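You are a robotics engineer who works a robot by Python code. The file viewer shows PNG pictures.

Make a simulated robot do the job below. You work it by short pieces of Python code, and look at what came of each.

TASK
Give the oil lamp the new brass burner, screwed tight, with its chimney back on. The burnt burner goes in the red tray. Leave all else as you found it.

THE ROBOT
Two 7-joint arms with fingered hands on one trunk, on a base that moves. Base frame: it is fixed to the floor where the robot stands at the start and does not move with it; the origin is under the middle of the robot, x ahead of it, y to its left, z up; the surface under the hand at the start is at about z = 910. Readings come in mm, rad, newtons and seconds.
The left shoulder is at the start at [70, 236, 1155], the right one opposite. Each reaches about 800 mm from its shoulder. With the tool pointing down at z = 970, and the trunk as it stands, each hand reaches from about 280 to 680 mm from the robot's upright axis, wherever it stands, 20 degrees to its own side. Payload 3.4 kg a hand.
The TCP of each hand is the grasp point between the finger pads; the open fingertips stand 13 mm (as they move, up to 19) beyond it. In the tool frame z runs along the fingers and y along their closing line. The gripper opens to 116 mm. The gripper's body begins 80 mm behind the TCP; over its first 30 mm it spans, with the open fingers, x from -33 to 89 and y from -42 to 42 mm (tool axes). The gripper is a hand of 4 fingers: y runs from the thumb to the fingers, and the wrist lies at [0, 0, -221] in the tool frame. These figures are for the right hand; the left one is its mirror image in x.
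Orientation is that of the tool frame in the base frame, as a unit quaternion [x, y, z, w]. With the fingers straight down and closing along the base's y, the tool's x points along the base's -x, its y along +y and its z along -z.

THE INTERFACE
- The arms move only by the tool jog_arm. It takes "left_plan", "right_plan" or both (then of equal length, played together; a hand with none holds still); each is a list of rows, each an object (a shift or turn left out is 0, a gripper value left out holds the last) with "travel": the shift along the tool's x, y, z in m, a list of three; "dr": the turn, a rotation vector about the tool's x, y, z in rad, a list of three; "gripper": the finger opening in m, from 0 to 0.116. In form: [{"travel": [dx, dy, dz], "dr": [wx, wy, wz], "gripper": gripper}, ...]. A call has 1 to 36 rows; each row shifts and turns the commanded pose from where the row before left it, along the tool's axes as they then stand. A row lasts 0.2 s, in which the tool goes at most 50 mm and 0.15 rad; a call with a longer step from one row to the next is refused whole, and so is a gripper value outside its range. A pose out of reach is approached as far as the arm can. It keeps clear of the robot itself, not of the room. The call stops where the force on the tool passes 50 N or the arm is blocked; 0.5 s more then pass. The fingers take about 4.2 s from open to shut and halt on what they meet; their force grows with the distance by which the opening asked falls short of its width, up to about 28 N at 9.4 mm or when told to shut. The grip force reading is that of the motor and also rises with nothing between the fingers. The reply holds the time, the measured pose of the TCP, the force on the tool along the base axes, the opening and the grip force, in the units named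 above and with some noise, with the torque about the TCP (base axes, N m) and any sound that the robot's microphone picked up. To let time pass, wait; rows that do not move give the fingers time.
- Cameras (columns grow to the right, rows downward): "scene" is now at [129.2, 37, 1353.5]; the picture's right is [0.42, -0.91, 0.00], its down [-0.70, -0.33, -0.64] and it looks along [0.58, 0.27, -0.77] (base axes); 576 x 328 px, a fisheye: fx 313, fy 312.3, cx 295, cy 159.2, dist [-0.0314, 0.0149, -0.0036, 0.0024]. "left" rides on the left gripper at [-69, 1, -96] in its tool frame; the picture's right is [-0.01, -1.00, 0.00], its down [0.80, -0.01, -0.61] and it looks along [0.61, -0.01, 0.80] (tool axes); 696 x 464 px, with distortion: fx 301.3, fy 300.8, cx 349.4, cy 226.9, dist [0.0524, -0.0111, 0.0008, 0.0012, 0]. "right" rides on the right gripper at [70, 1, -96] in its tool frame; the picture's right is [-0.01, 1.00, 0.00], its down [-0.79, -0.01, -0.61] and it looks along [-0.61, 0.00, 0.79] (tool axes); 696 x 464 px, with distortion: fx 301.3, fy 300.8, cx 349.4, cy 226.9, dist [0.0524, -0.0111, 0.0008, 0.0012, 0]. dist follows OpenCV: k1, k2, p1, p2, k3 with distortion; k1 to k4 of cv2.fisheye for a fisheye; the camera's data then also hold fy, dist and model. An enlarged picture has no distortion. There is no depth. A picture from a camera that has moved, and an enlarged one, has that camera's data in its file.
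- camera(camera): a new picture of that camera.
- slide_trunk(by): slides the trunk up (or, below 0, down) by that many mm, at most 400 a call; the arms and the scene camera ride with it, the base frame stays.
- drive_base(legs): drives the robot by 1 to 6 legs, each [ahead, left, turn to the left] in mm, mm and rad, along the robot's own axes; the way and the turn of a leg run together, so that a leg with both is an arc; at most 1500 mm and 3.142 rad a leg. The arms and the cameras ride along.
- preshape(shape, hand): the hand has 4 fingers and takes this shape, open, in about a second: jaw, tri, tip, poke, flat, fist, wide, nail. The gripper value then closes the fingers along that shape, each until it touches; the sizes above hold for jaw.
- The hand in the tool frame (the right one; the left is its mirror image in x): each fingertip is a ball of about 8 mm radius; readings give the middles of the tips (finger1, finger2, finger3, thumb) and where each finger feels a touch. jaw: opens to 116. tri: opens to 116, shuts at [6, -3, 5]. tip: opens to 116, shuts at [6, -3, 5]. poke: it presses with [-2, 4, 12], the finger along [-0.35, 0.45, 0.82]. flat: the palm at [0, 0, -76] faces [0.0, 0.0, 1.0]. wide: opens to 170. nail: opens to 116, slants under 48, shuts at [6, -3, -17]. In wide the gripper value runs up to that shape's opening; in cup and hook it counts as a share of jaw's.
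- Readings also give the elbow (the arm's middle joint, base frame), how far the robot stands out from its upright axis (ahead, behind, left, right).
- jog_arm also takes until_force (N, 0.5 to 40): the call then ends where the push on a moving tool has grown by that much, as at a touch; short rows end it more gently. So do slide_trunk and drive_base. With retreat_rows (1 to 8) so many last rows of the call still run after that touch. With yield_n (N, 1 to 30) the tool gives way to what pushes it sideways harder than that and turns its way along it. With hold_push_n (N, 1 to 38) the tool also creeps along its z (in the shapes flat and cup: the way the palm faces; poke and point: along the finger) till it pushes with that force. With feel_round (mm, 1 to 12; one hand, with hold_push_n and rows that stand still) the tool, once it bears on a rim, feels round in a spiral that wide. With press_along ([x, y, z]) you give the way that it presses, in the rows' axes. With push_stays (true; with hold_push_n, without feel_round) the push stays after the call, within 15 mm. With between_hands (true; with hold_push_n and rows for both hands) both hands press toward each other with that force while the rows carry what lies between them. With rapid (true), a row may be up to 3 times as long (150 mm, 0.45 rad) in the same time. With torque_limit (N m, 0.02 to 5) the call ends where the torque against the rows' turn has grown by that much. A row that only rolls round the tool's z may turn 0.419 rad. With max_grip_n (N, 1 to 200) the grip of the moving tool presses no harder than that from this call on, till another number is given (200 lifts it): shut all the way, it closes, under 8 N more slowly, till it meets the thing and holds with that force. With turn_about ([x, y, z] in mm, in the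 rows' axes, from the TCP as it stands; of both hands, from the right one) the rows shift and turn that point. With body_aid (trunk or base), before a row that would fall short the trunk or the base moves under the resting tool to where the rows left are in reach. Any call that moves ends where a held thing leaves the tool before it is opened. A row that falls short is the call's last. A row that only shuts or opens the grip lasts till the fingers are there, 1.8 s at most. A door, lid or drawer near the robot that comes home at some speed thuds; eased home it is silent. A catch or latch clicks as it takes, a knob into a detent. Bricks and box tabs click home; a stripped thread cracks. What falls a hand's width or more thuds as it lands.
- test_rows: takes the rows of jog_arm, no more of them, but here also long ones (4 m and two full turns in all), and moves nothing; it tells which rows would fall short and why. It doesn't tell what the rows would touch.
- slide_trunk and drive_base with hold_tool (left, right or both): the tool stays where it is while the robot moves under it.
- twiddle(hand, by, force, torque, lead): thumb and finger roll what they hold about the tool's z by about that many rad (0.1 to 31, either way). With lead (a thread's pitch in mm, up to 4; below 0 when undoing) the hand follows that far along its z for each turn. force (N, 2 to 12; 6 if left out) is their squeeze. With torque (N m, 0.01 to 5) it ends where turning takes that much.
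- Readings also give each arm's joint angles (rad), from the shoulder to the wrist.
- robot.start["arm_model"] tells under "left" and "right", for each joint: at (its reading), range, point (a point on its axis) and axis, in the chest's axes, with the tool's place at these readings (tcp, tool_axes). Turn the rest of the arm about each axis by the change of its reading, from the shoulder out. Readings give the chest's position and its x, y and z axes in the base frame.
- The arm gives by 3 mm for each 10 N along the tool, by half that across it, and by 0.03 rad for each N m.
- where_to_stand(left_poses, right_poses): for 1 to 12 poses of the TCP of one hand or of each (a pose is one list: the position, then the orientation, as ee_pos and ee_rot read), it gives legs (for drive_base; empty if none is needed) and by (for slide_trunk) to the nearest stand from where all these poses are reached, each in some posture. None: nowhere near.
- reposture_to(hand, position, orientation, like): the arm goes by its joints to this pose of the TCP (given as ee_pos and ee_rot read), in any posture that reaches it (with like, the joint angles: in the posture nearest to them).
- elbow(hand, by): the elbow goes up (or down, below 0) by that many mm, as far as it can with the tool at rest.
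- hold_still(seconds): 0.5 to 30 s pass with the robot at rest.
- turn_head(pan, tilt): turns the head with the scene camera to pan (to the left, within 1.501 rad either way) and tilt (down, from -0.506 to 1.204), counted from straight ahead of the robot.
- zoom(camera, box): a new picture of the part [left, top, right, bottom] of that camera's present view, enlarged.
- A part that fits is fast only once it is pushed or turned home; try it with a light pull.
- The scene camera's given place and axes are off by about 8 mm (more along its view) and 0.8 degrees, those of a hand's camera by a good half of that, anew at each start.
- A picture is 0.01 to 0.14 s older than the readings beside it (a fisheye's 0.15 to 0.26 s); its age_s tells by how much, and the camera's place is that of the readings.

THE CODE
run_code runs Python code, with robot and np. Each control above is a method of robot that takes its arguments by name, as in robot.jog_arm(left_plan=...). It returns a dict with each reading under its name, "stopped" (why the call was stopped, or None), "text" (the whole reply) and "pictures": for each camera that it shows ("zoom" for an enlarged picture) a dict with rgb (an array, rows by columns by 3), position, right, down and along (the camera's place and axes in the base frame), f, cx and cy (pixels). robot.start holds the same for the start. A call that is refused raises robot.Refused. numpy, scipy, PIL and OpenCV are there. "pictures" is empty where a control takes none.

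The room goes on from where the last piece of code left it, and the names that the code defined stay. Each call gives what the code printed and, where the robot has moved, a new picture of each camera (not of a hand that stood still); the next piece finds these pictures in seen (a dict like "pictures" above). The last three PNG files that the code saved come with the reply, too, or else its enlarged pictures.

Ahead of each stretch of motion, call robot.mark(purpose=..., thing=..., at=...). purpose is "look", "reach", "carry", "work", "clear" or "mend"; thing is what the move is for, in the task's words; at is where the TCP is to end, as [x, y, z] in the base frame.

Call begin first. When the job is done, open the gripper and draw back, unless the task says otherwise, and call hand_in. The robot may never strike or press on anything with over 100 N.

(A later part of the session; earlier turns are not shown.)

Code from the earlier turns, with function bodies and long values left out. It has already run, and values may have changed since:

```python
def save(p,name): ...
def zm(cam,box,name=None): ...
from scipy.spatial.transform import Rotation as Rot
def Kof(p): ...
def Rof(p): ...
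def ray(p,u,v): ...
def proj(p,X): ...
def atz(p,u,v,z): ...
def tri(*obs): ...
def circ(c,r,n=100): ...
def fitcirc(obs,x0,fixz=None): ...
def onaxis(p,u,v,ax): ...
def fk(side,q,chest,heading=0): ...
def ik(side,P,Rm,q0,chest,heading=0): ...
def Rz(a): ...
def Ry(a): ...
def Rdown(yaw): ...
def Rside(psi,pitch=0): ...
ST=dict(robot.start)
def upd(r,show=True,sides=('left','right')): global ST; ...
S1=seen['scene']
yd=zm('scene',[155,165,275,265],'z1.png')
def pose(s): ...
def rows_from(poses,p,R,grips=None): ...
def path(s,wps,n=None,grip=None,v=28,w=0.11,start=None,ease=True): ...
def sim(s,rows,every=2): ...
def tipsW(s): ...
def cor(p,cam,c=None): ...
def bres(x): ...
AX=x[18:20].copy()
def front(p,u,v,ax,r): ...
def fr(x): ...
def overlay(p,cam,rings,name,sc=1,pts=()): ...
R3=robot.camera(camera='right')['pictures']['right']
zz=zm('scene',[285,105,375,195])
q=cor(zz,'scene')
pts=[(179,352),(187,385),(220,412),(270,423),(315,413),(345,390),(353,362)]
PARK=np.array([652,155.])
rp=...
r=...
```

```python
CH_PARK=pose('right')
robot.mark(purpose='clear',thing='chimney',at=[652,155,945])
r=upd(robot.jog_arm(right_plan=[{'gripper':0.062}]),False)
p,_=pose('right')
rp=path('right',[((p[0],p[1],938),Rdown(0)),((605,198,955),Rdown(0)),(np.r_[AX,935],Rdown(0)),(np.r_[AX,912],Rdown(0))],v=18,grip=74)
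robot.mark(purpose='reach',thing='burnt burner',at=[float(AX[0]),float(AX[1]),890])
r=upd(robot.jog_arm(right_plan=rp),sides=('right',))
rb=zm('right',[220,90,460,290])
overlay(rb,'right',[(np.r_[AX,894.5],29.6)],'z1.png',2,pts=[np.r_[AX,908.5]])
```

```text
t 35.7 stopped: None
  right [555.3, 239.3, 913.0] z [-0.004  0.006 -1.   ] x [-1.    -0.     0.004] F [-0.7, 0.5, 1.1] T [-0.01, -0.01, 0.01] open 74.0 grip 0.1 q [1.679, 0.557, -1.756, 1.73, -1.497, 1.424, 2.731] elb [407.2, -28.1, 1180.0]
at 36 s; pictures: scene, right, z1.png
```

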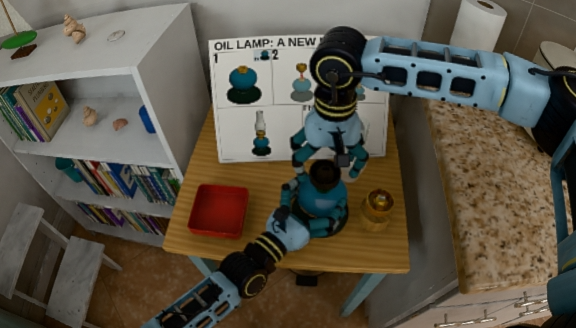

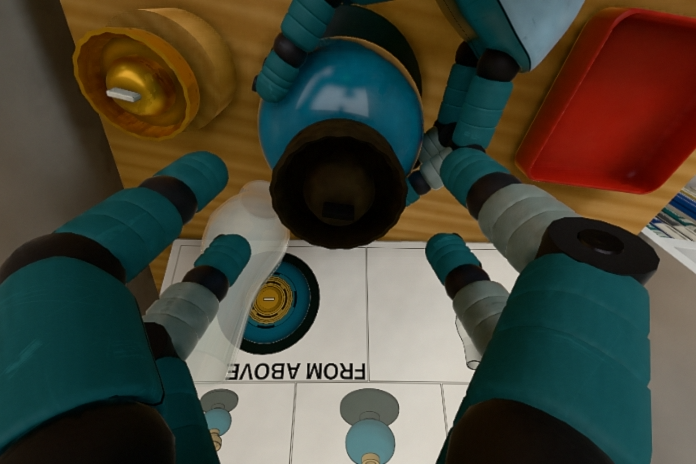

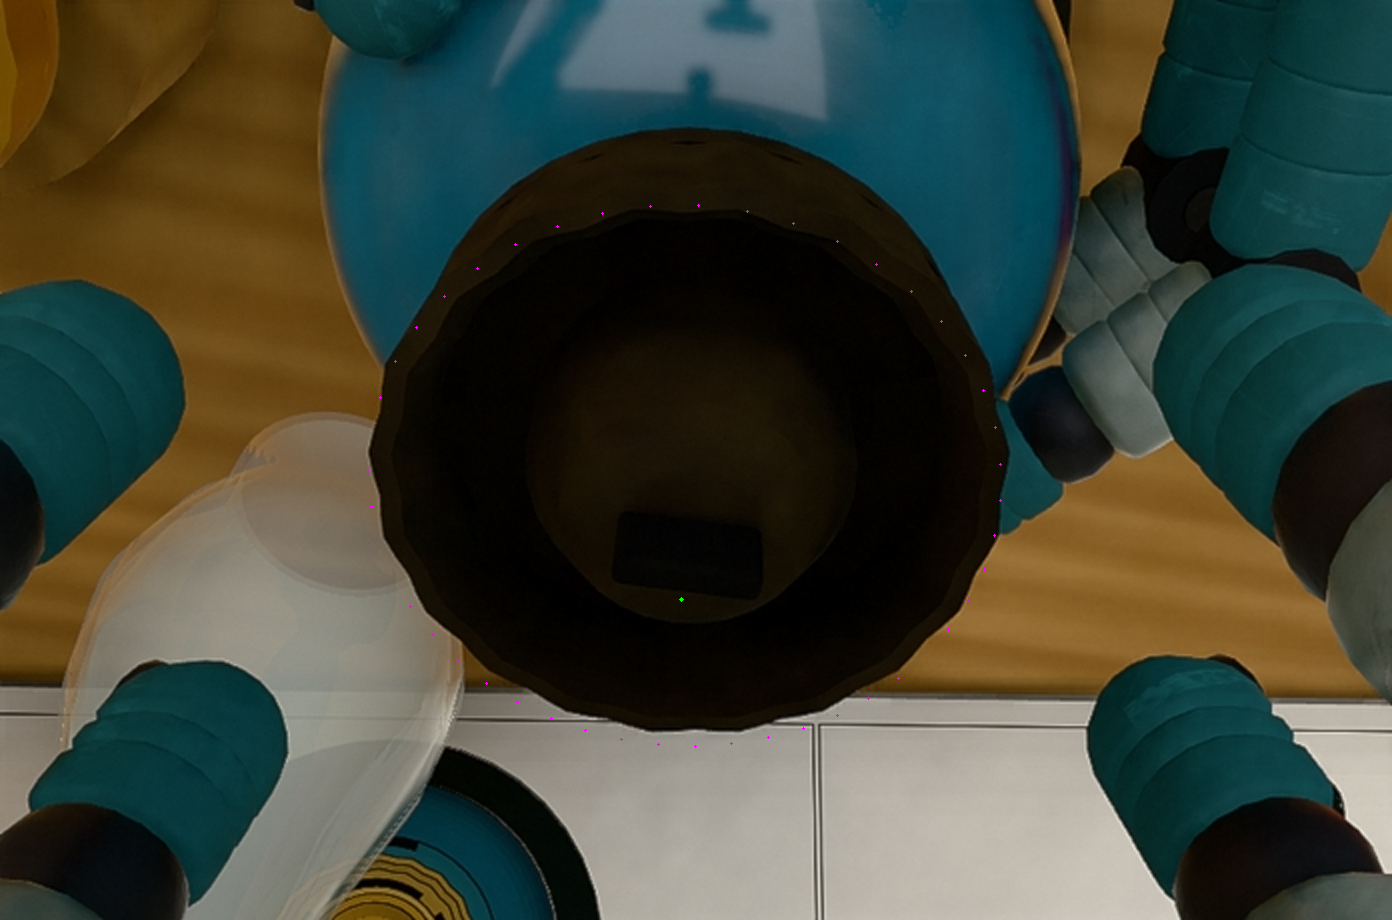

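```python
AX=np.array([556.1,240.3])
r=upd(robot.jog_arm(right_plan=path('right',[(np.r_[AX,890],Rdown(0))],n=4)),sides=('right',))
r=upd(robot.jog_arm(right_plan=[{'gripper':0.02},{},{},{}],max_grip_n=22))
print(r['right_fingertips'],r.get('right_touch'),r.get('right_mean force'),r.get('left_mean force'))
print([(k,r[k]) for k in r if 'allow' in k])
print(robot.test_rows(right_plan=[{'dr':[0,0,-0.4]}]*14)['text'])
```

```text
t 37.1 stopped: None
  right [556.4, 239.5, 889.3] z [ 0.006 -0.002 -1.   ] x [-1.    -0.    -0.006] F [-0.5, -1.4, 0.3] T [0.01, 0.04, 0.01] open 74.0 grip 0.0 q [1.642, 0.543, -1.784, 1.721, -1.545, 1.386, 2.742] elb [409.5, -22.3, 1166.8]
t 40.3 stopped: None
  left [553.8, 241.6, 817.4] z [ 0.704 -0.71   0.003] x [-0.001 -0.006 -1.   ] F [1.0, 1.7, 0.2] T [0.0, 0.1, -0.08] open 83.7 grip 22.2 q [0.049, 0.26, -0.852, 1.599, 0.506, 0.147, 1.281] elb [191.5, 614.8, 884.9]
  right [556.2, 239.5, 889.6] z [ 0.006  0.    -1.   ] x [-1.    -0.004 -0.006] F [-1.0, -2.0, -0.2] T [0.04, -0.06, 0.21] open 39.1 grip 22.4 q [1.641, 0.545, -1.784, 1.721, -1.546, 1.384, 2.737] elb [408.6, -23.8, 1164.3]
[[18.8, 25.8, 4.6], [-19.3, 27.8, 4.9], [-18.3, -27.7, 5.3], [19.5, -26.9, 4.3]] [[16.8, 21.5, 4.2], [-17.5, 23.6, 4.8], [-15.3, -23.7, 3.9], [16.9, -21.0, 4.8]] [-0.03, -0.67, 0.03] [0.8, 1.03, -0.15]
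[("right joints allow a turn about the tool's z of", [0.175, -5.585])]
every row is in reach
right fingertips at the last pose, as now bent (base frame): [[559.0, 272.0, 884.0], [590.0, 250.0, 884.0], [554.0, 207.0, 884.0], [525.0, 231.0, 885.0]]
at 40 s; pictures: scene, right, left
```

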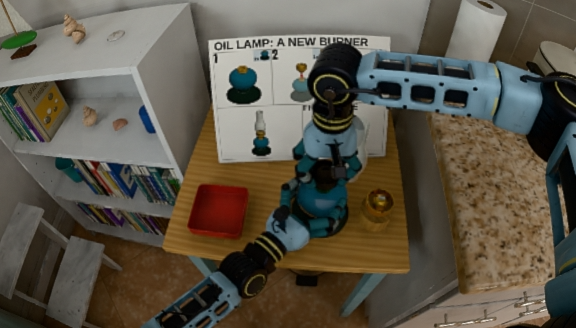

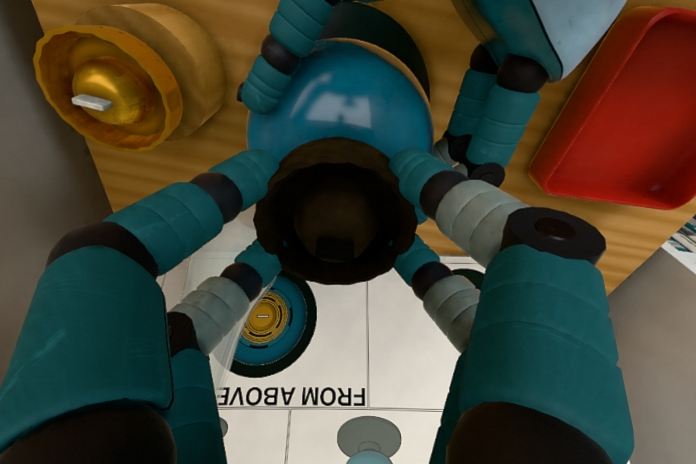

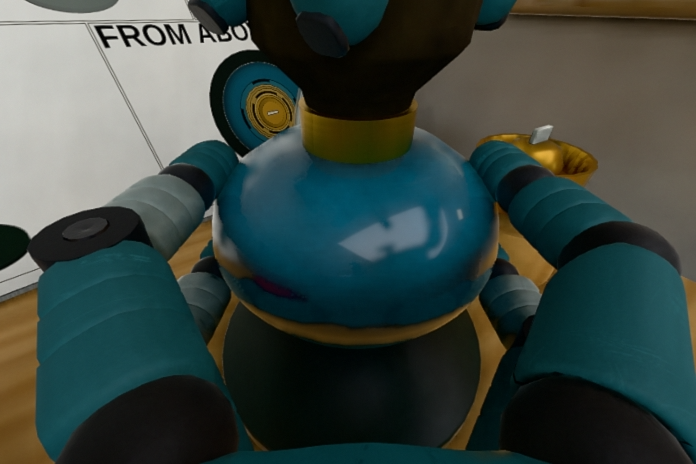

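```python
OB_SEAT=pose('right');R_obgrip=zm('right',[220,110,460,310]);
robot.mark(purpose='work',thing='burnt burner',at=[float(AX[0]),float(AX[1]),893])
def brief(r):
    print('t',r['time_s'],r['stopped'],[(k,r[k]) for k in r if 'sound' in k or 'hear' in k])
    for s in ('right','left'):
        Rm=Rot.from_quat(r[s+'_ee_rot']).as_matrix()
        print('  ',s,r[s+'_ee_pos'],'z',Rm[:,2],'F',r.get(s+'_mean force',r[s+'_ft_force']),'T',r[s+'_torque'],'open',r[s+'_opening'],'grip',r[s+'_grip_force'],'j7',r[s+'_joint angles'][6])
    extra=[l for l in r['text'].split('\n') if not l.startswith(('left','right','time','trunk','robot','stands','chest','head'))]
    if extra: print('  ',extra)
    return upd(r,False)
r=brief(robot.jog_arm(right_plan=[{'dr':[0,0,-a]} for a in (0.02,0.03,0.03,0.04,0.05,0.06,0.08,0.1,0.12,0.12)],torque_limit=0.7))
```

```text
t 43.4 None []
   right [556.7, 239.4, 889.5] z [ 0.003  0.005 -1.   ] F [-3.8, -2.9, 0.2] T [0.0, -0.01, -0.07] open 39.7 grip 22.6 j7 2.082
   left [553.8, 241.5, 817.4] z [ 0.704 -0.71   0.005] F [2.0, 2.0, 0.5] T [-0.07, 0.09, -0.07] open 83.6 grip 21.9 j7 1.281
at 43 s; pictures: scene, right, 062_zoom.png
```

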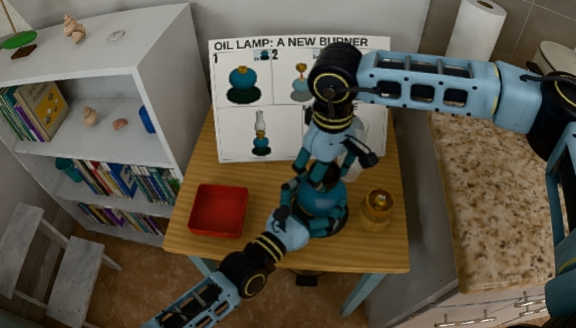

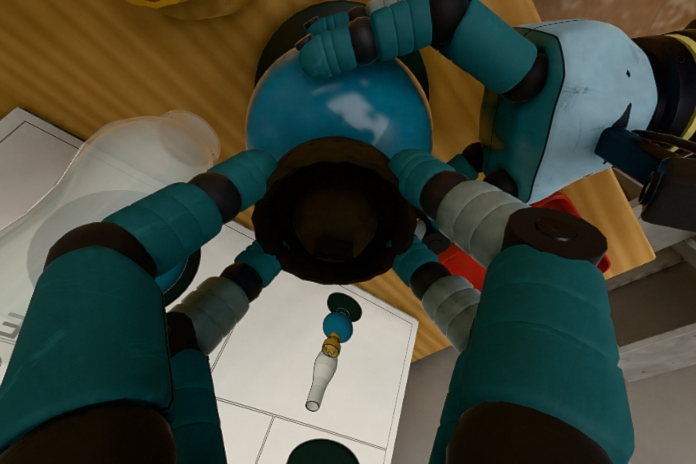

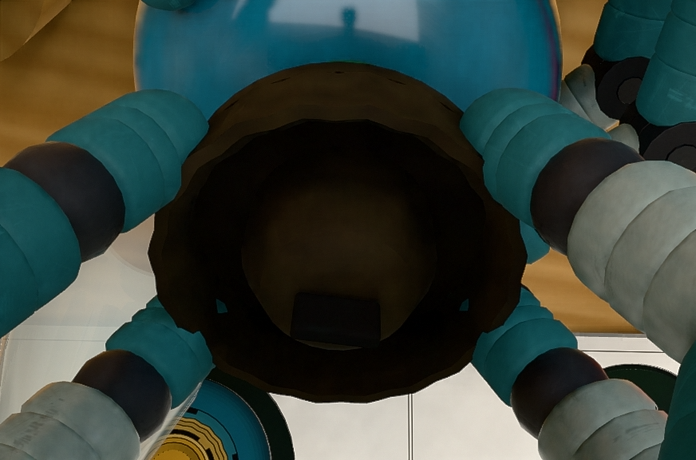

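```python
def screw(angles,pitch=3.0,shift=(0,0,0)):
    p0,R=pose('right');poses=[];tot=0;T=sum(angles)
    for a in angles:
        tot+=a
        poses.append((p0+R[:,2]*pitch*tot/(2*np.pi)+np.array(shift)*min(1,2*tot/T),R@Rot.from_rotvec([0,0,tot]).as_matrix()))
    rows=rows_from(poses,p0,R)
    for row,a in zip(rows,angles): row['dr']=[0,0,float(a)]
    return rows
rows=screw([-0.2]+[-0.3]*7+[-0.15],shift=(-0.4,-0.3,0))
try:
    r=brief(robot.jog_arm(right_plan=rows,torque_limit=0.7))
except robot.Refused as e: print(e)
c1=zm('left',[230,0,490,173],'z1.png')
```

```text
t 45.8 None []
   right [559.4, 239.9, 890.4] z [ 0.004 -0.    -1.   ] F [4.8, -2.6, 0.2] T [0.0, 0.09, -0.05] open 39.7 grip 22.3 j7 -0.363
   left [553.9, 241.6, 817.4] z [ 0.704 -0.71   0.005] F [0.3, 1.3, 0.6] T [-0.03, 0.06, -0.02] open 83.6 grip 22.5 j7 1.278
at 46 s; pictures: scene, right, z1.png
```

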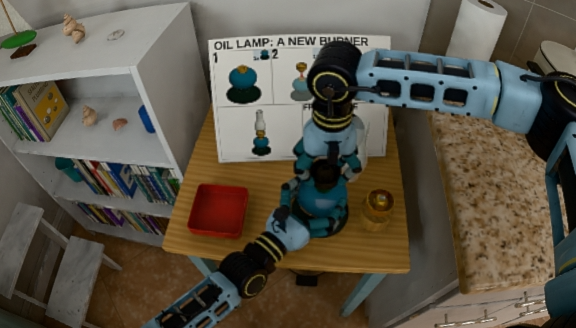

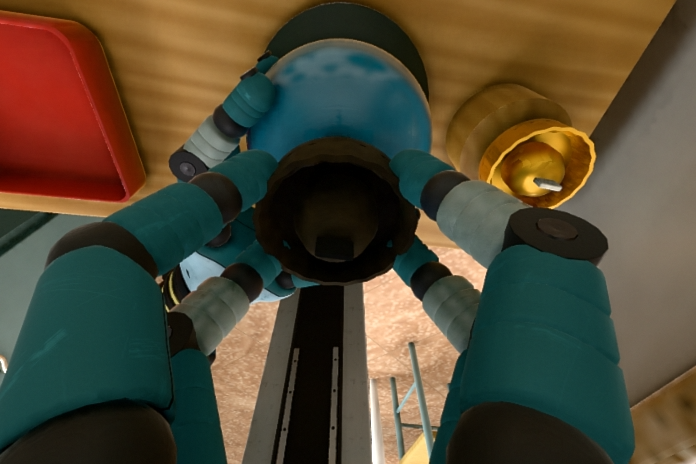

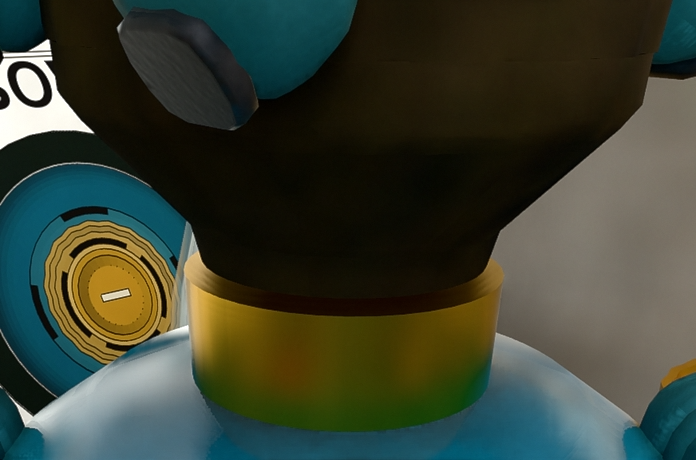

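```python
rows=screw([-0.2]+[-0.3]*7+[-0.12])
rows+=[{'travel':[0,0,-0.0015]},{},{}]
r=brief(robot.jog_arm(right_plan=rows,torque_limit=0.7))
c2=zm('left',[230,0,490,173],'z1.png')
```

```text
t 48.9 None []
   right [557.5, 240.2, 890.1] z [ 0.004  0.    -1.   ] F [-1.15, 0.54, -3.51] T [0.01, -0.01, -0.04] open 39.5 grip 21.9 j7 -2.782
   left [553.9, 241.6, 817.4] z [ 0.703 -0.711  0.003] F [0.74, 0.92, 0.26] T [0.02, 0.07, -0.04] open 83.6 grip 22.0 j7 1.276
at 49 s; pictures: scene, right, z1.png
```

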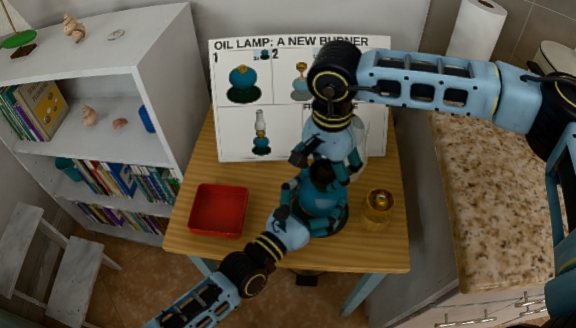

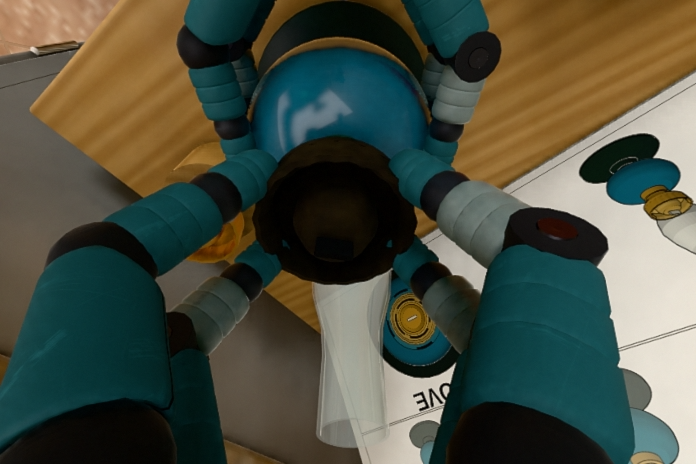

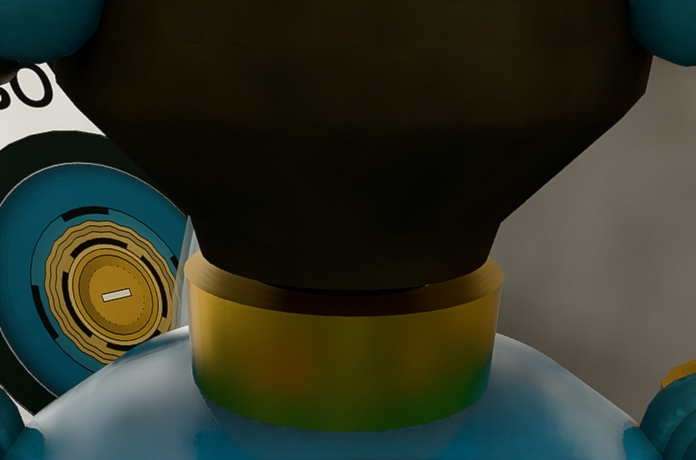

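```python
r=upd(robot.jog_arm(right_plan=[{'gripper':0.064}]+[{'dr':[0,0,a]} for a in [0.25]+[0.41]*12+[0.25]]),sides=('right',))
r=brief(robot.jog_arm(right_plan=[{'gripper':0.02},{},{}],max_grip_n=18))
print(r.get('right_touch'))
c3=zm('left',[180,0,540,200],'z1.png')
```

```text
t 53.7 stopped: None
  right [556.0, 241.4, 892.6] z [ 0.002  0.    -1.   ] x [-0.995 -0.1   -0.002] F [0.0, 0.0, -0.5] T [0.01, -0.01, 0.01] open 65.2 grip 0.1 q [1.684, 0.532, -1.819, 1.716, -1.508, 1.368, 2.639] elb [408.7, -19.6, 1174.2]
t 55.6 None []
   right [557.5, 240.1, 891.8] z [ 0.004  0.002 -1.   ] F [0.09, -0.63, -0.01] T [0.07, -0.04, 0.01] open 40.7 grip 17.8 j7 2.635
   left [553.8, 241.6, 817.4] z [ 0.705 -0.709  0.004] F [0.92, 0.93, -0.06] T [0.03, 0.05, -0.01] open 83.6 grip 21.9 j7 1.276
[[14.7, 22.5, 4.1], [-16.2, 24.5, 4.5], [-15.5, -26.3, 3.5], [16.2, -24.1, 3.6]]
at 56 s; pictures: scene, right, z1.png
```

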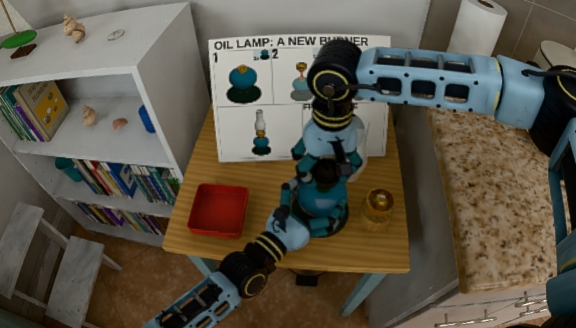

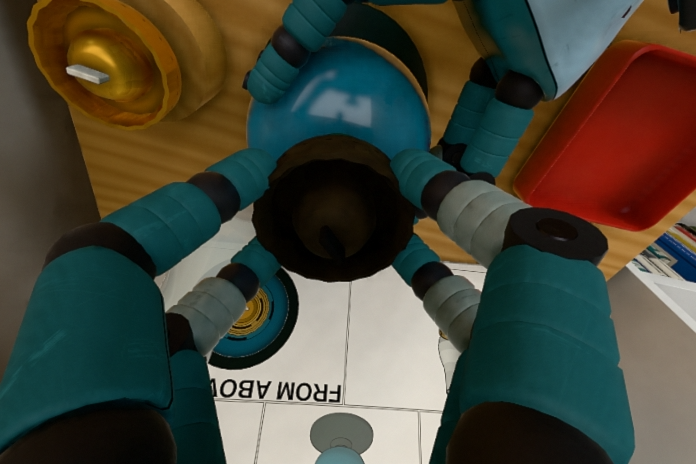

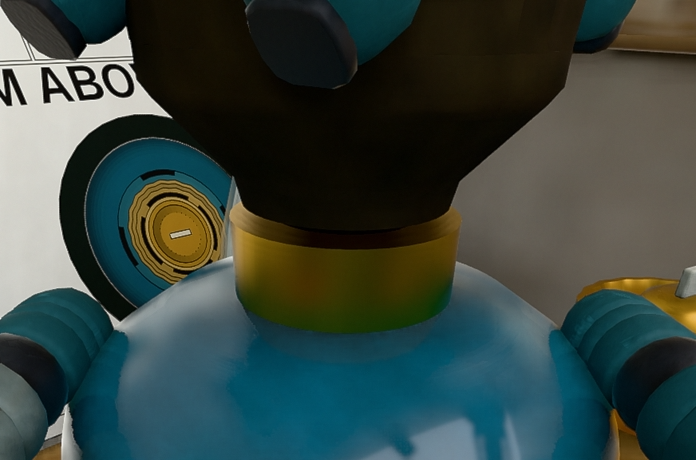

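```python
rows=screw([-0.2]+[-0.34]*8+[-0.12],pitch=2.5,shift=(0,0,1.2))+[{},{}]
r=brief(robot.jog_arm(right_plan=rows,torque_limit=0.7))
c4=zm('left',[230,0,490,173],'z1.png')
```

```text
t 58.6 None []
   right [558.1, 239.0, 893.8] z [ 0.    -0.004 -1.   ] F [4.22, -3.48, -2.66] T [0.0, 0.08, -0.02] open 40.7 grip 18.5 j7 -0.41
   left [553.9, 241.7, 817.4] z [ 0.707 -0.707  0.004] F [-0.86, 2.63, 0.57] T [-0.08, 0.07, 0.01] open 83.6 grip 22.0 j7 1.274
at 59 s; pictures: scene, right, z1.png
```

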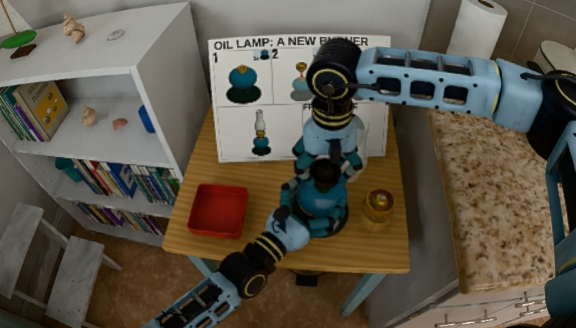

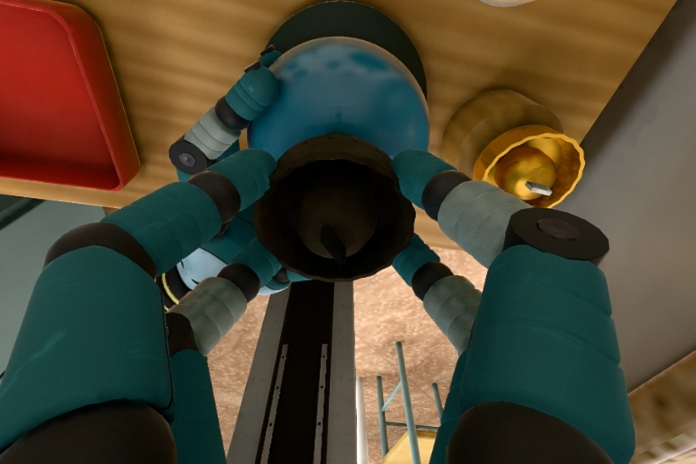

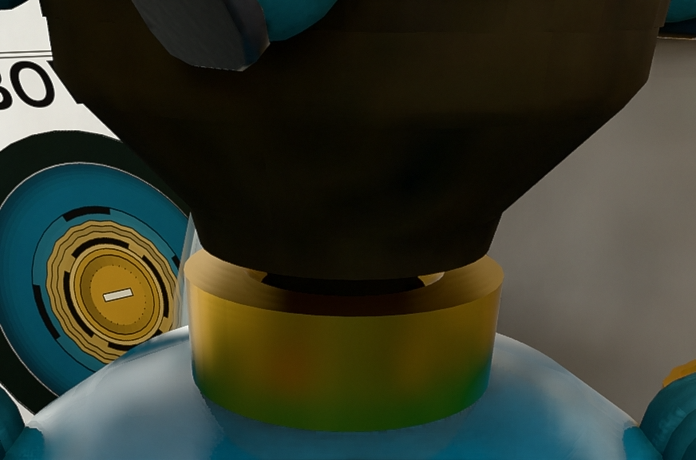

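```python
rows=screw([-0.2]+[-0.34]*6+[-0.14],pitch=2.5,shift=(0.2,-0.3,0.3))+[{},{}]
r=brief(robot.jog_arm(right_plan=rows,torque_limit=0.7))
c5=zm('left',[230,0,490,173],'z1.png')
```

```text
t 61.3 None []
   right [557.8, 240.2, 893.1] z [ 0.001  0.002 -1.   ] F [2.39, 0.27, -6.02] T [-0.01, 0.02, -0.03] open 39.2 grip 17.9 j7 -2.787
   left [553.9, 241.8, 817.4] z [ 0.708 -0.706  0.003] F [-0.75, 0.86, 0.7] T [-0.02, 0.03, 0.07] open 83.6 grip 22.1 j7 1.274
at 61 s; pictures: scene, right, z1.png
```

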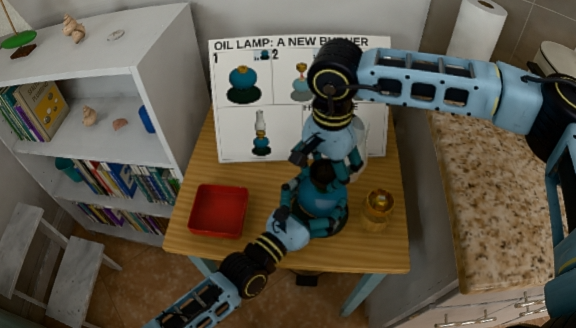

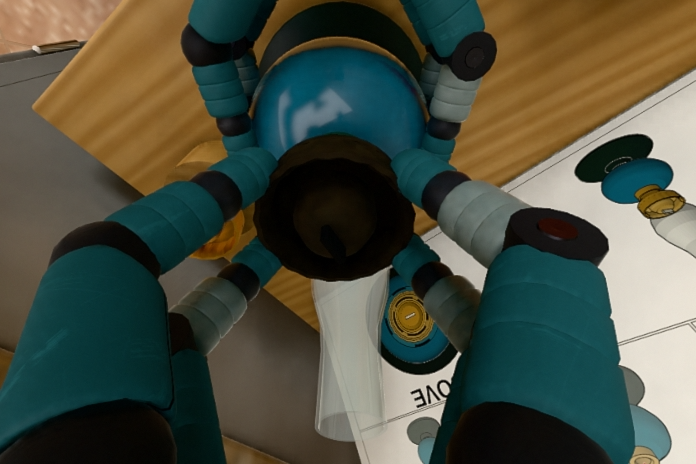

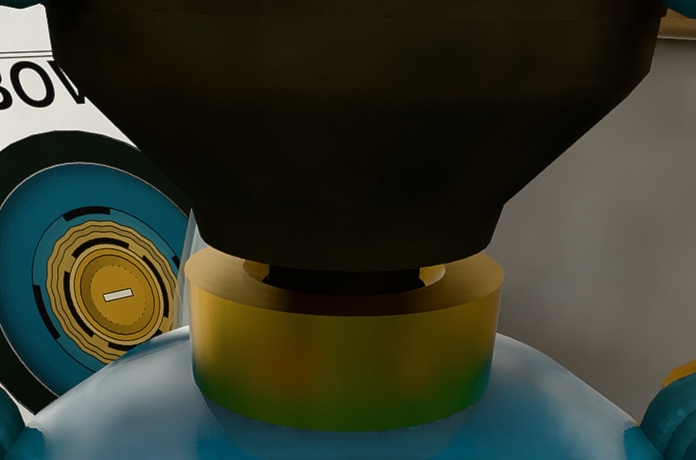

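```python
rows=[{'gripper':0.064}]+[{'dr':[0,0,a],'travel':[0,0,0.0025/14]} for a in [0.25]+[0.41]*12+[0.25]]
r=upd(robot.jog_arm(right_plan=rows),sides=('right',))
r=brief(robot.jog_arm(right_plan=[{'gripper':0.02},{},{}],max_grip_n=18))
print(r.get('right_touch'))
rows=screw([-0.2]+[-0.34]*8+[-0.12],pitch=2.5,shift=(0,0,1.5))+[{},{}]
r=brief(robot.jog_arm(right_plan=rows,torque_limit=0.7))
c6=zm('left',[230,0,490,173],'z1.png')
```

```text
t 66.6 stopped: None
  right [556.6, 239.7, 893.4] z [ 0.006 -0.006 -1.   ] x [-0.995 -0.1   -0.006] F [0.3, -0.1, 0.9] T [-0.01, -0.02, -0.01] open 65.2 grip 0.1 q [1.681, 0.536, -1.812, 1.719, -1.515, 1.375, 2.639] elb [410.7, -22.1, 1172.3]
t 68.4 None []
   right [557.2, 240.0, 891.8] z [ 0.006 -0.004 -1.   ] F [-0.38, -0.61, 0.06] T [0.03, -0.01, 0.01] open 39.0 grip 17.9 j7 2.639
   left [553.9, 241.7, 817.5] z [ 0.705 -0.709  0.004] F [0.6, 1.35, 0.06] T [0.01, 0.03, 0.04] open 83.6 grip 22.1 j7 1.274
[[16.9, 22.7, 3.9], [-15.9, 23.5, 4.3], [-16.9, -24.2, 4.3], [15.7, -21.8, 4.2]]
t 71.5 None []
   right [557.9, 240.5, 894.5] z [ 0.004  0.002 -1.   ] F [2.47, -0.31, -3.05] T [0.02, 0.06, -0.08] open 38.9 grip 18.0 j7 -0.407
   left [553.9, 241.7, 817.4] z [ 0.707 -0.707  0.003] F [-0.62, 0.92, 0.78] T [-0.01, 0.08, 0.02] open 83.6 grip 22.0 j7 1.272
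at 71 s; pictures: scene, right, z1.png
```

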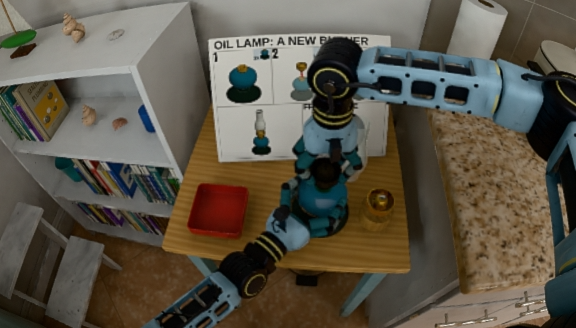

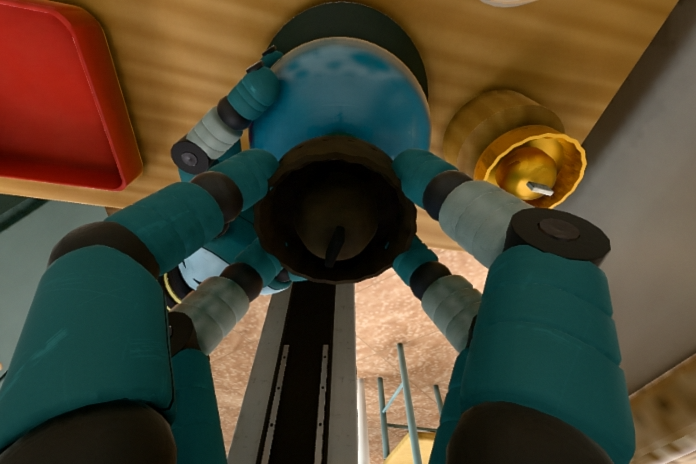

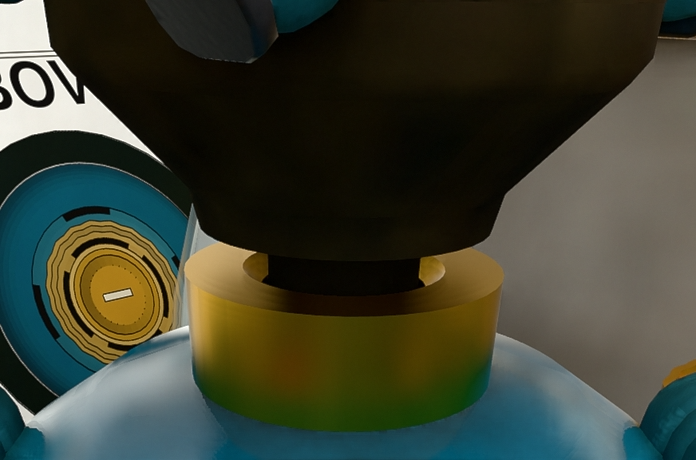

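```python
rows=screw([-0.2]+[-0.34]*6+[-0.14],pitch=2.5)+[{},{}]
r=brief(robot.jog_arm(right_plan=rows,torque_limit=0.7))
c7=zm('left',[230,0,490,173],'z1.png')
```

```text
t 74.1 None []
   right [557.0, 238.7, 896.2] z [ 0.002 -0.001 -1.   ] F [-0.28, 0.17, -0.87] T [0.01, 0.0, -0.01] open 38.8 grip 18.0 j7 -2.786
   left [553.9, 241.7, 817.5] z [ 0.705 -0.709  0.004] F [0.76, 0.77, -0.07] T [-0.01, 0.08, 0.05] open 83.6 grip 22.5 j7 1.276
at 74 s; pictures: scene, right, left, z1.png
```

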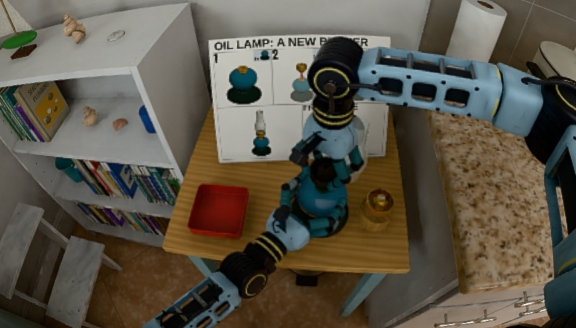

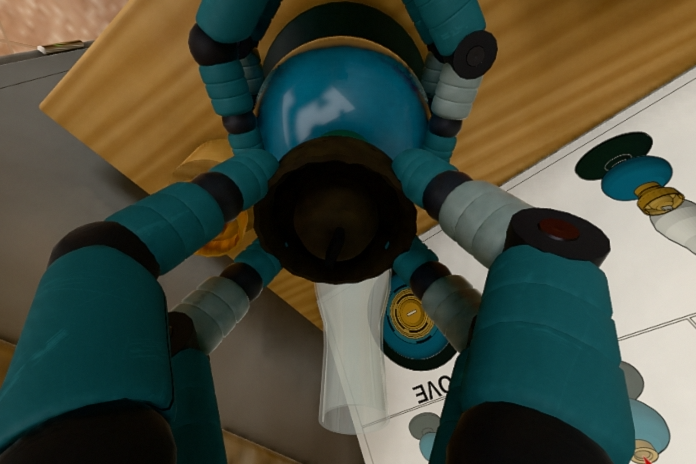

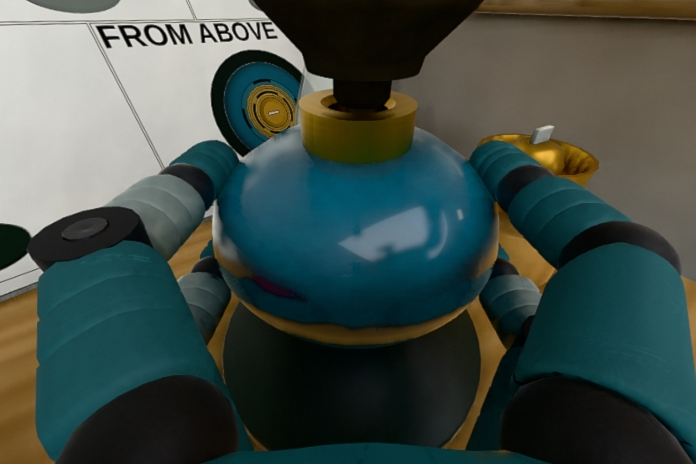

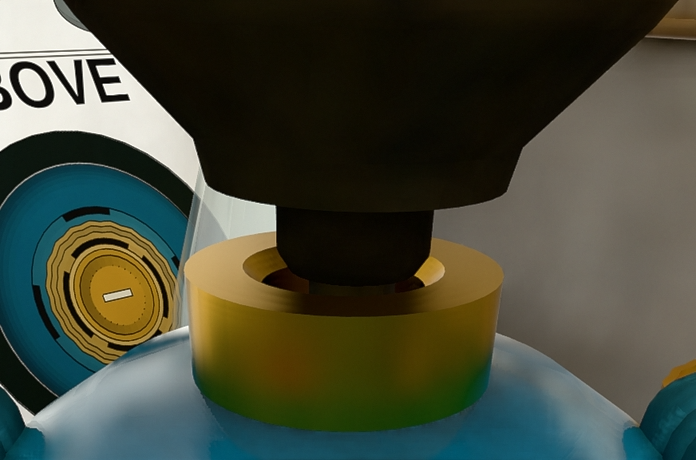

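```python
OB_FREE=pose('right')
robot.mark(purpose='carry',thing='burnt burner',at=[557,239,941])
r=brief(robot.jog_arm(right_plan=[{'travel':[0,0,-d/1000]} for d in (3,6,9,10,9,6,2)]))
c8=zm('left',[230,0,490,173],'z1.png');s8=zm('scene',[285,125,375,215],'z2.png')
```

```text
t 77.1 None []
   right [556.7, 241.2, 942.0] z [ 0.002 -0.001 -1.   ] F [-0.7, -0.1, -0.9] T [0.02, -0.03, 0.03] open 39.2 grip 18.1 j7 -2.793
   left [553.9, 241.7, 817.5] z [ 0.706 -0.708  0.004] F [1.5, 0.8, 0.0] T [-0.03, 0.07, -0.01] open 83.6 grip 22.2 j7 1.276
at 77 s; pictures: scene, right, z1.png, z2.png
```

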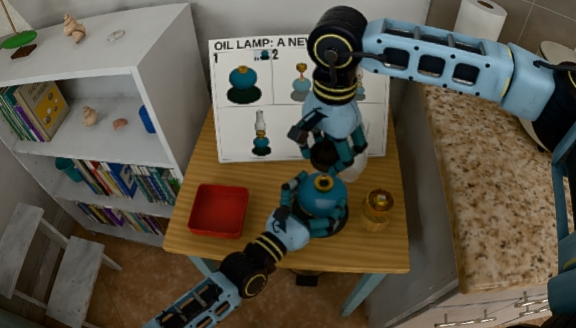

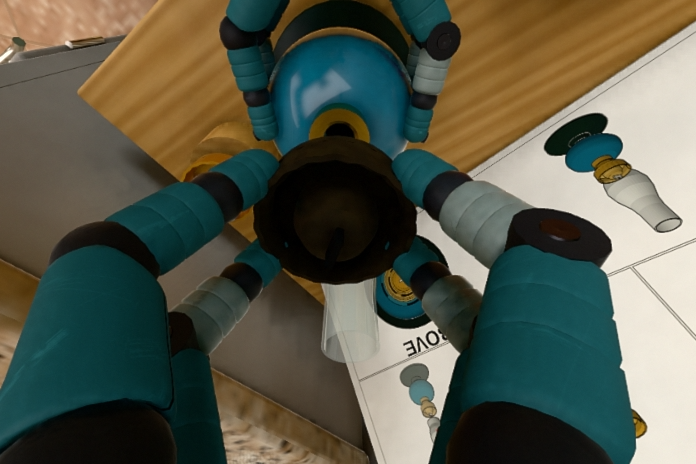

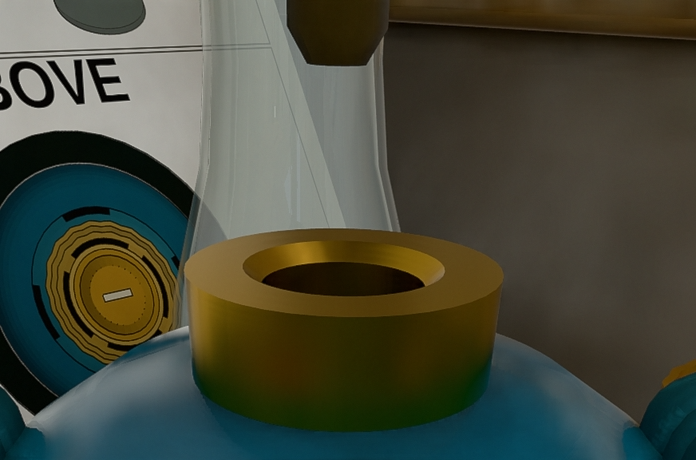

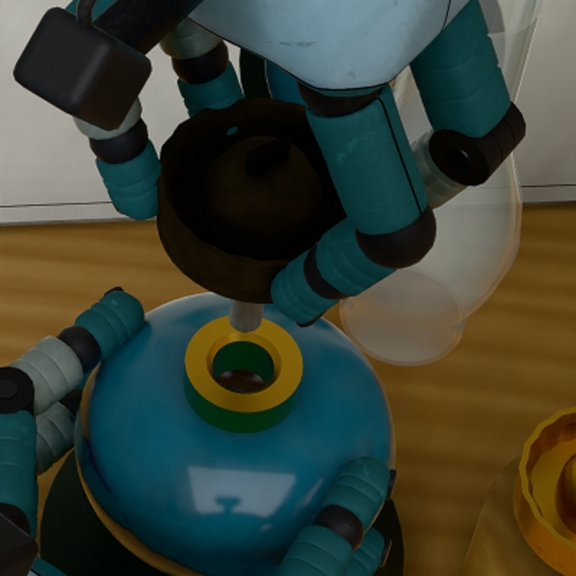

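```python
q=cor(c8,'left')
print('wick tip',onaxis(q,337,65,AX),onaxis(q,287,15,AX),onaxis(q,389,15,AX))
colpts=[(183,268),(200,292),(260,311),(340,316),(430,309),(490,291),(504,273),(480,250),(420,234),(340,228),(260,233),(205,248)]
COL=fitcirc([(q,colpts)],[556,240,860,17.7],fixz=860.3);print(COL)
qs=cor(yd,'scene');qr=cor(R3,'right')
TC=[tri((qs,*a),(qr,b[0]/2,b[1]/2)) for a,b in [((418,346),(1062,10)),((190,329),(1286,47)),((251,134),(1143,280)),((462,149),(951,255))]]
print(TC);TRAY=np.mean([t[0] for t in TC],0);print(TRAY)
def segd(a,b,c,d):
    t=np.linspace(0,1,30)[:,None];A=a+(b-a)*t;B=c+(d-c)*t
    return np.linalg.norm(A[:,None]-B[None],axis=2).min()
ch=np.array(ST['chest position'])
def caps(side,q):
    p,R,pts=fk(side,q,ch);sg=1 if side=='right' else -1
    return {'fing':(p,p-80*R[:,2],45),'hand':(p-90*R[:,2],pts[5],42),'cam':(p+R@[sg*70,0,-100],p+R@[sg*75,0,-130],27),'fore':(pts[5],pts[3],45),'up':(pts[3],pts[1],55)}
def clear(q):
    A=caps('right',q);B=caps('left',np.array(ST['left_joint angles']));B.pop('fing');B['lamp']=(np.r_[AX,800],np.r_[AX,812],60)
    return min((round(segd(a[0],a[1],b[0],b[1])-a[2]-b[2]),n,m) for n,a in A.items() for m,b in B.items())
def traypose(phi,th,gap=0):
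    Rm=Rz(phi)@Ry(-th)@Rdown(180);u=np.array([np.cos(np.radians(phi)),np.sin(np.radians(phi)),0])
    tip=np.r_[TRAY[:2],744+4*np.sin(np.radians(th))+gap]+32*u
    return tip-61*Rm[:,2],Rm
q0=np.array(ST['right_joint angles']);q0[6]=0
for phi in (-8,15,37,82):
    for th in (30,40,50):
        P,Rm=traypose(phi,th);qq,e=ik('right',P,Rm,q0,ch);print(phi,th,P.round(),qq.round(2),round(e,1),clear(qq))
```

```text
wick tip (880.0, 0.8) (884.0, 5.7) (884.2, -4.1)
(array([557.446, 238.35 , 859.936,  18.643]), np.float64(0.706187338120035))
[(array([499.88 , 412.725, 776.985]), [1.2, 1.2]), (array([516.943, 520.691, 776.899]), [1.2, 1.2]), (array([627.848, 505.553, 776.233]), [0.4, 0.4]), (array([613.873, 394.917, 768.842]), [1.2, 1.2])]
[564.636 458.471 774.74 ]
-8 30 [566. 458. 799.] [ 1.44 -0.3  -2.01  1.19 -2.09  1.25  0.28] 0.0 (59, 'fing', 'hand')
-8 40 [557. 459. 793.] [ 1.42 -0.35 -2.09  1.25 -2.27  1.33  0.46] 0.0 (41, 'hand', 'fore')
-8 50 [550. 461. 786.] [ 1.33 -0.4  -2.15  1.24 -2.47  1.44  0.58] 0.0 (10, 'hand', 'fore')
15 30 [566. 459. 799.] [ 1.46 -0.13 -1.99  1.39 -2.19  1.08 -0.02] 0.0 (47, 'hand', 'cam')
15 40 [558. 457. 793.] [ 1.42 -0.11 -2.05  1.51 -2.49  1.14  0.21] 0.0 (26, 'hand', 'hand')
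15 50 [550. 455. 786.] [ 1.37 -0.13 -2.13  1.56 -2.74  1.23  0.41] 0.0 (-7, 'hand', 'fore')
37 30 [566. 459. 799.] [ 1.46  0.   -1.97  1.47 -2.17  0.87 -0.43] 0.0 (28, 'hand', 'cam')
37 40 [559. 454. 793.] [ 1.39  0.09 -2.    1.62 -2.56  0.87 -0.17] 0.0 (-6, 'hand', 'cam')
37 50 [553. 450. 786.] [ 1.73 -0.22 -2.48  1.68 -2.86  0.77  0.71] 2.3 (-28, 'hand', 'cam')
82 30 [565. 460. 799.] [ 1.29  0.13 -1.74  1.3  -1.64  0.8  -1.85] 0.0 (40, 'hand', 'cam')
82 40 [564. 451. 793.] [ 1.21  0.26 -1.71  1.39 -1.63  0.62 -1.96] 0.0 (11, 'hand', 'cam')
82 50 [563. 444. 786.] [ 1.04  0.35 -1.58  1.41 -1.56  0.51 -2.21] 0.0 (-8, 'hand', 'cam')
at 77 s; pictures: none, as the robot has not moved
```

```python
PT,RT=traypose(-8,40)
wps=[((575,325,942),Rdown(257)),((572,425,885),Rz(-8)@Ry(-18)@Rdown(200)),(PT+[0,0,14],RT)]
rp=path('right',wps,v=26,w=0.135)
print(len(rp),max(np.linalg.norm(r_['dr']) for r_ in rp))
print(robot.test_rows(right_plan=rp)['text'])
def simc(rows,tipd=61):
    p,R=pose('right');q=np.array(ST['right_joint angles'])
    for i,r in enumerate(rows):
        p=p+R@np.array(r.get('travel',[0,0,0]))*1000;R=R@Rot.from_rotvec(r.get('dr',[0,0,0])).as_matrix()
        q,e=ik('right',p,R,q,ch)
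        if i%2==0 or i==len(rows)-1: print(i,p.round(),'tip',(p+tipd*R[:,2]).round(),q.round(2),round(e,1),clear(q),fk('right',q,ch)[2][3].round())
simc(rp)
```

```text
23 0.12867041019612002
every row is in reach
right fingertips at the last pose, as now bent (base frame): [[572.0, 429.0, 815.0], [543.0, 432.0, 791.0], [551.0, 487.0, 791.0], [578.0, 481.0, 816.0]]
0 [558. 245. 942.] tip [558. 245. 881.] [ 1.69  0.53 -1.69  1.7  -1.47  1.5  -2.75] 0.0 (25, 'fing', 'lamp') [ 410.  -21. 1182.]
2 [564. 263. 942.] tip [564. 263. 881.] [ 1.69  0.46 -1.7   1.63 -1.47  1.5  -2.52] 0.0 (27, 'fing', 'lamp') [ 417.   -4. 1183.]
4 [570. 283. 942.] tip [570. 283. 881.] [ 1.69  0.38 -1.7   1.56 -1.46  1.49 -2.26] 0.0 (33, 'fing', 'cam') [ 424.   16. 1184.]
6 [574. 304. 942.] tip [574. 304. 881.] [ 1.69  0.31 -1.7   1.49 -1.44  1.49 -2.  ] 0.0 (32, 'fing', 'cam') [ 429.   37. 1185.]
8 [575. 325. 942.] tip [575. 325. 881.] [ 1.69  0.23 -1.71  1.42 -1.43  1.48 -1.73] 0.0 (34, 'fing', 'cam') [ 432.   57. 1185.]
10 [575. 347. 938.] tip [579. 349. 877.] [ 1.7   0.2  -1.72  1.45 -1.49  1.42 -1.42] 0.0 (37, 'fing', 'cam') [ 433.   67. 1187.]
12 [574. 370. 928.] tip [583. 372. 868.] [ 1.7   0.14 -1.75  1.46 -1.56  1.37 -1.1 ] 0.0 (43, 'fing', 'cam') [ 434.   82. 1186.]
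14 [574. 393. 914.] tip [587. 394. 854.] [ 1.69  0.06 -1.78  1.44 -1.64  1.33 -0.77] 0.0 (52, 'fing', 'cam') [ 435.  104. 1182.]
16 [573. 414. 896.] tip [590. 413. 837.] [ 1.66 -0.04 -1.82  1.38 -1.71  1.32 -0.45] 0.0 (62, 'fing', 'cam') [ 433.  132. 1174.]
18 [570. 434. 873.] tip [594. 431. 817.] [ 1.63 -0.14 -1.89  1.37 -1.85  1.3  -0.11] 0.0 (65, 'fing', 'cam') [ 428.  156. 1164.]
20 [563. 451. 833.] tip [597. 447. 782.] [ 1.56 -0.26 -2.01  1.36 -2.09  1.29  0.29] 0.0 (60, 'fing', 'hand') [ 419.  187. 1140.]
22 [557. 459. 807.] tip [596. 454. 761.] [ 1.48 -0.35 -2.1   1.28 -2.21  1.32  0.48] 0.0 (48, 'fing', 'fore') [ 407.  210. 1120.]
at 77 s; pictures: scene
```

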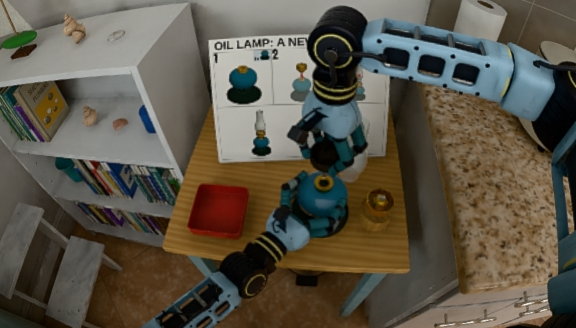

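```python
robot.mark(purpose='carry',thing='burnt burner',at=[float(a) for a in PT])
r=brief(robot.jog_arm(right_plan=rp))
def wrows(s,vecs):
    R=pose(s)[1];return [{'travel':[float(a) for a in R.T@np.array(v,float)/1000]} for v in vecs]
if r['stopped'] is None:
    r=brief(robot.jog_arm(right_plan=wrows('right',[(0,0,-d) for d in (4,3.5,3,2,2,2,2,2,2)]),until_force=2.5))
zm('scene',[165,140,285,260],'z1.png');
```

```text
t 82.3 None []
   right [555.4, 458.5, 804.7] z [ 0.64  -0.086 -0.764] F [0.0, 0.1, -0.5] T [0.02, 0.0, 0.02] open 39.0 grip 18.1 j7 0.469
   left [553.9, 241.8, 817.5] z [ 0.708 -0.706  0.002] F [0.4, -1.3, 1.3] T [-0.03, 0.05, 0.02] open 83.6 grip 21.9 j7 1.276
t 84.0 stopped in row 6 (right hand): the force on the tool changed by as much as was asked; the commanded pose now lies on the row's line, as far along as the tool got []
   right [557.6, 457.4, 795.8] z [ 0.64  -0.088 -0.764] F [-1.0, -0.1, 0.3] T [0.02, 0.01, -0.03] open 39.0 grip 18.1 j7 0.44
   left [553.9, 241.8, 817.5] z [ 0.707 -0.708  0.002] F [1.0, -1.3, -0.1] T [0.0, 0.06, 0.01] open 83.6 grip 21.7 j7 1.274
   ["stopped in row 6 (right hand): the force on the tool changed by as much as was asked; the commanded pose now lies on the row's line, as far along as the tool got"]
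at 84 s; pictures: scene, right, z1.png
```

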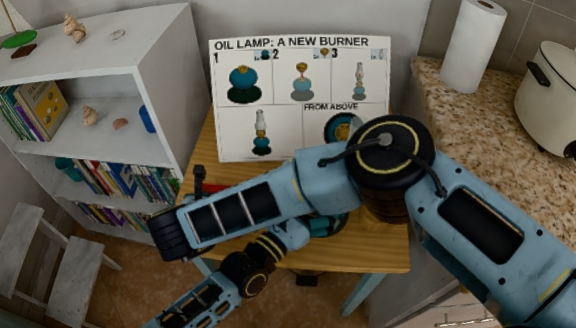

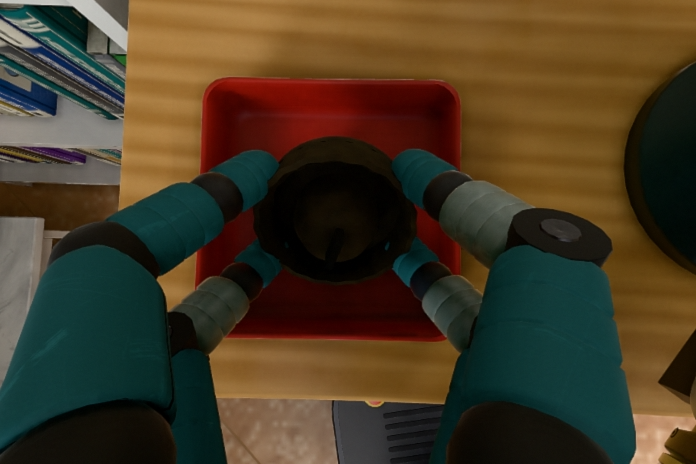

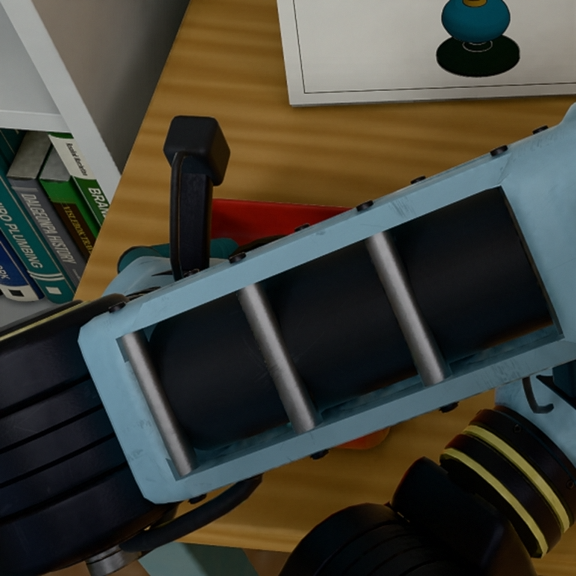

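```python
robot.mark(purpose='clear',thing='burnt burner',at=[557,457,796])
r=brief(robot.jog_arm(right_plan=[{'gripper':0.070},{}]));print(r.get('right_touch'))
```

```text
t 85.8 None []
   right [557.3, 456.9, 796.0] z [ 0.64  -0.086 -0.764] F [-0.01, 0.09, -0.09] T [-0.04, 0.0, 0.03] open 70.1 grip 0.0 j7 0.442
   left [553.9, 241.8, 817.5] z [ 0.706 -0.708  0.005] F [0.23, -1.28, 0.17] T [-0.01, 0.08, -0.01] open 83.6 grip 21.7 j7 1.274
None
at 86 s; pictures: scene, right
```

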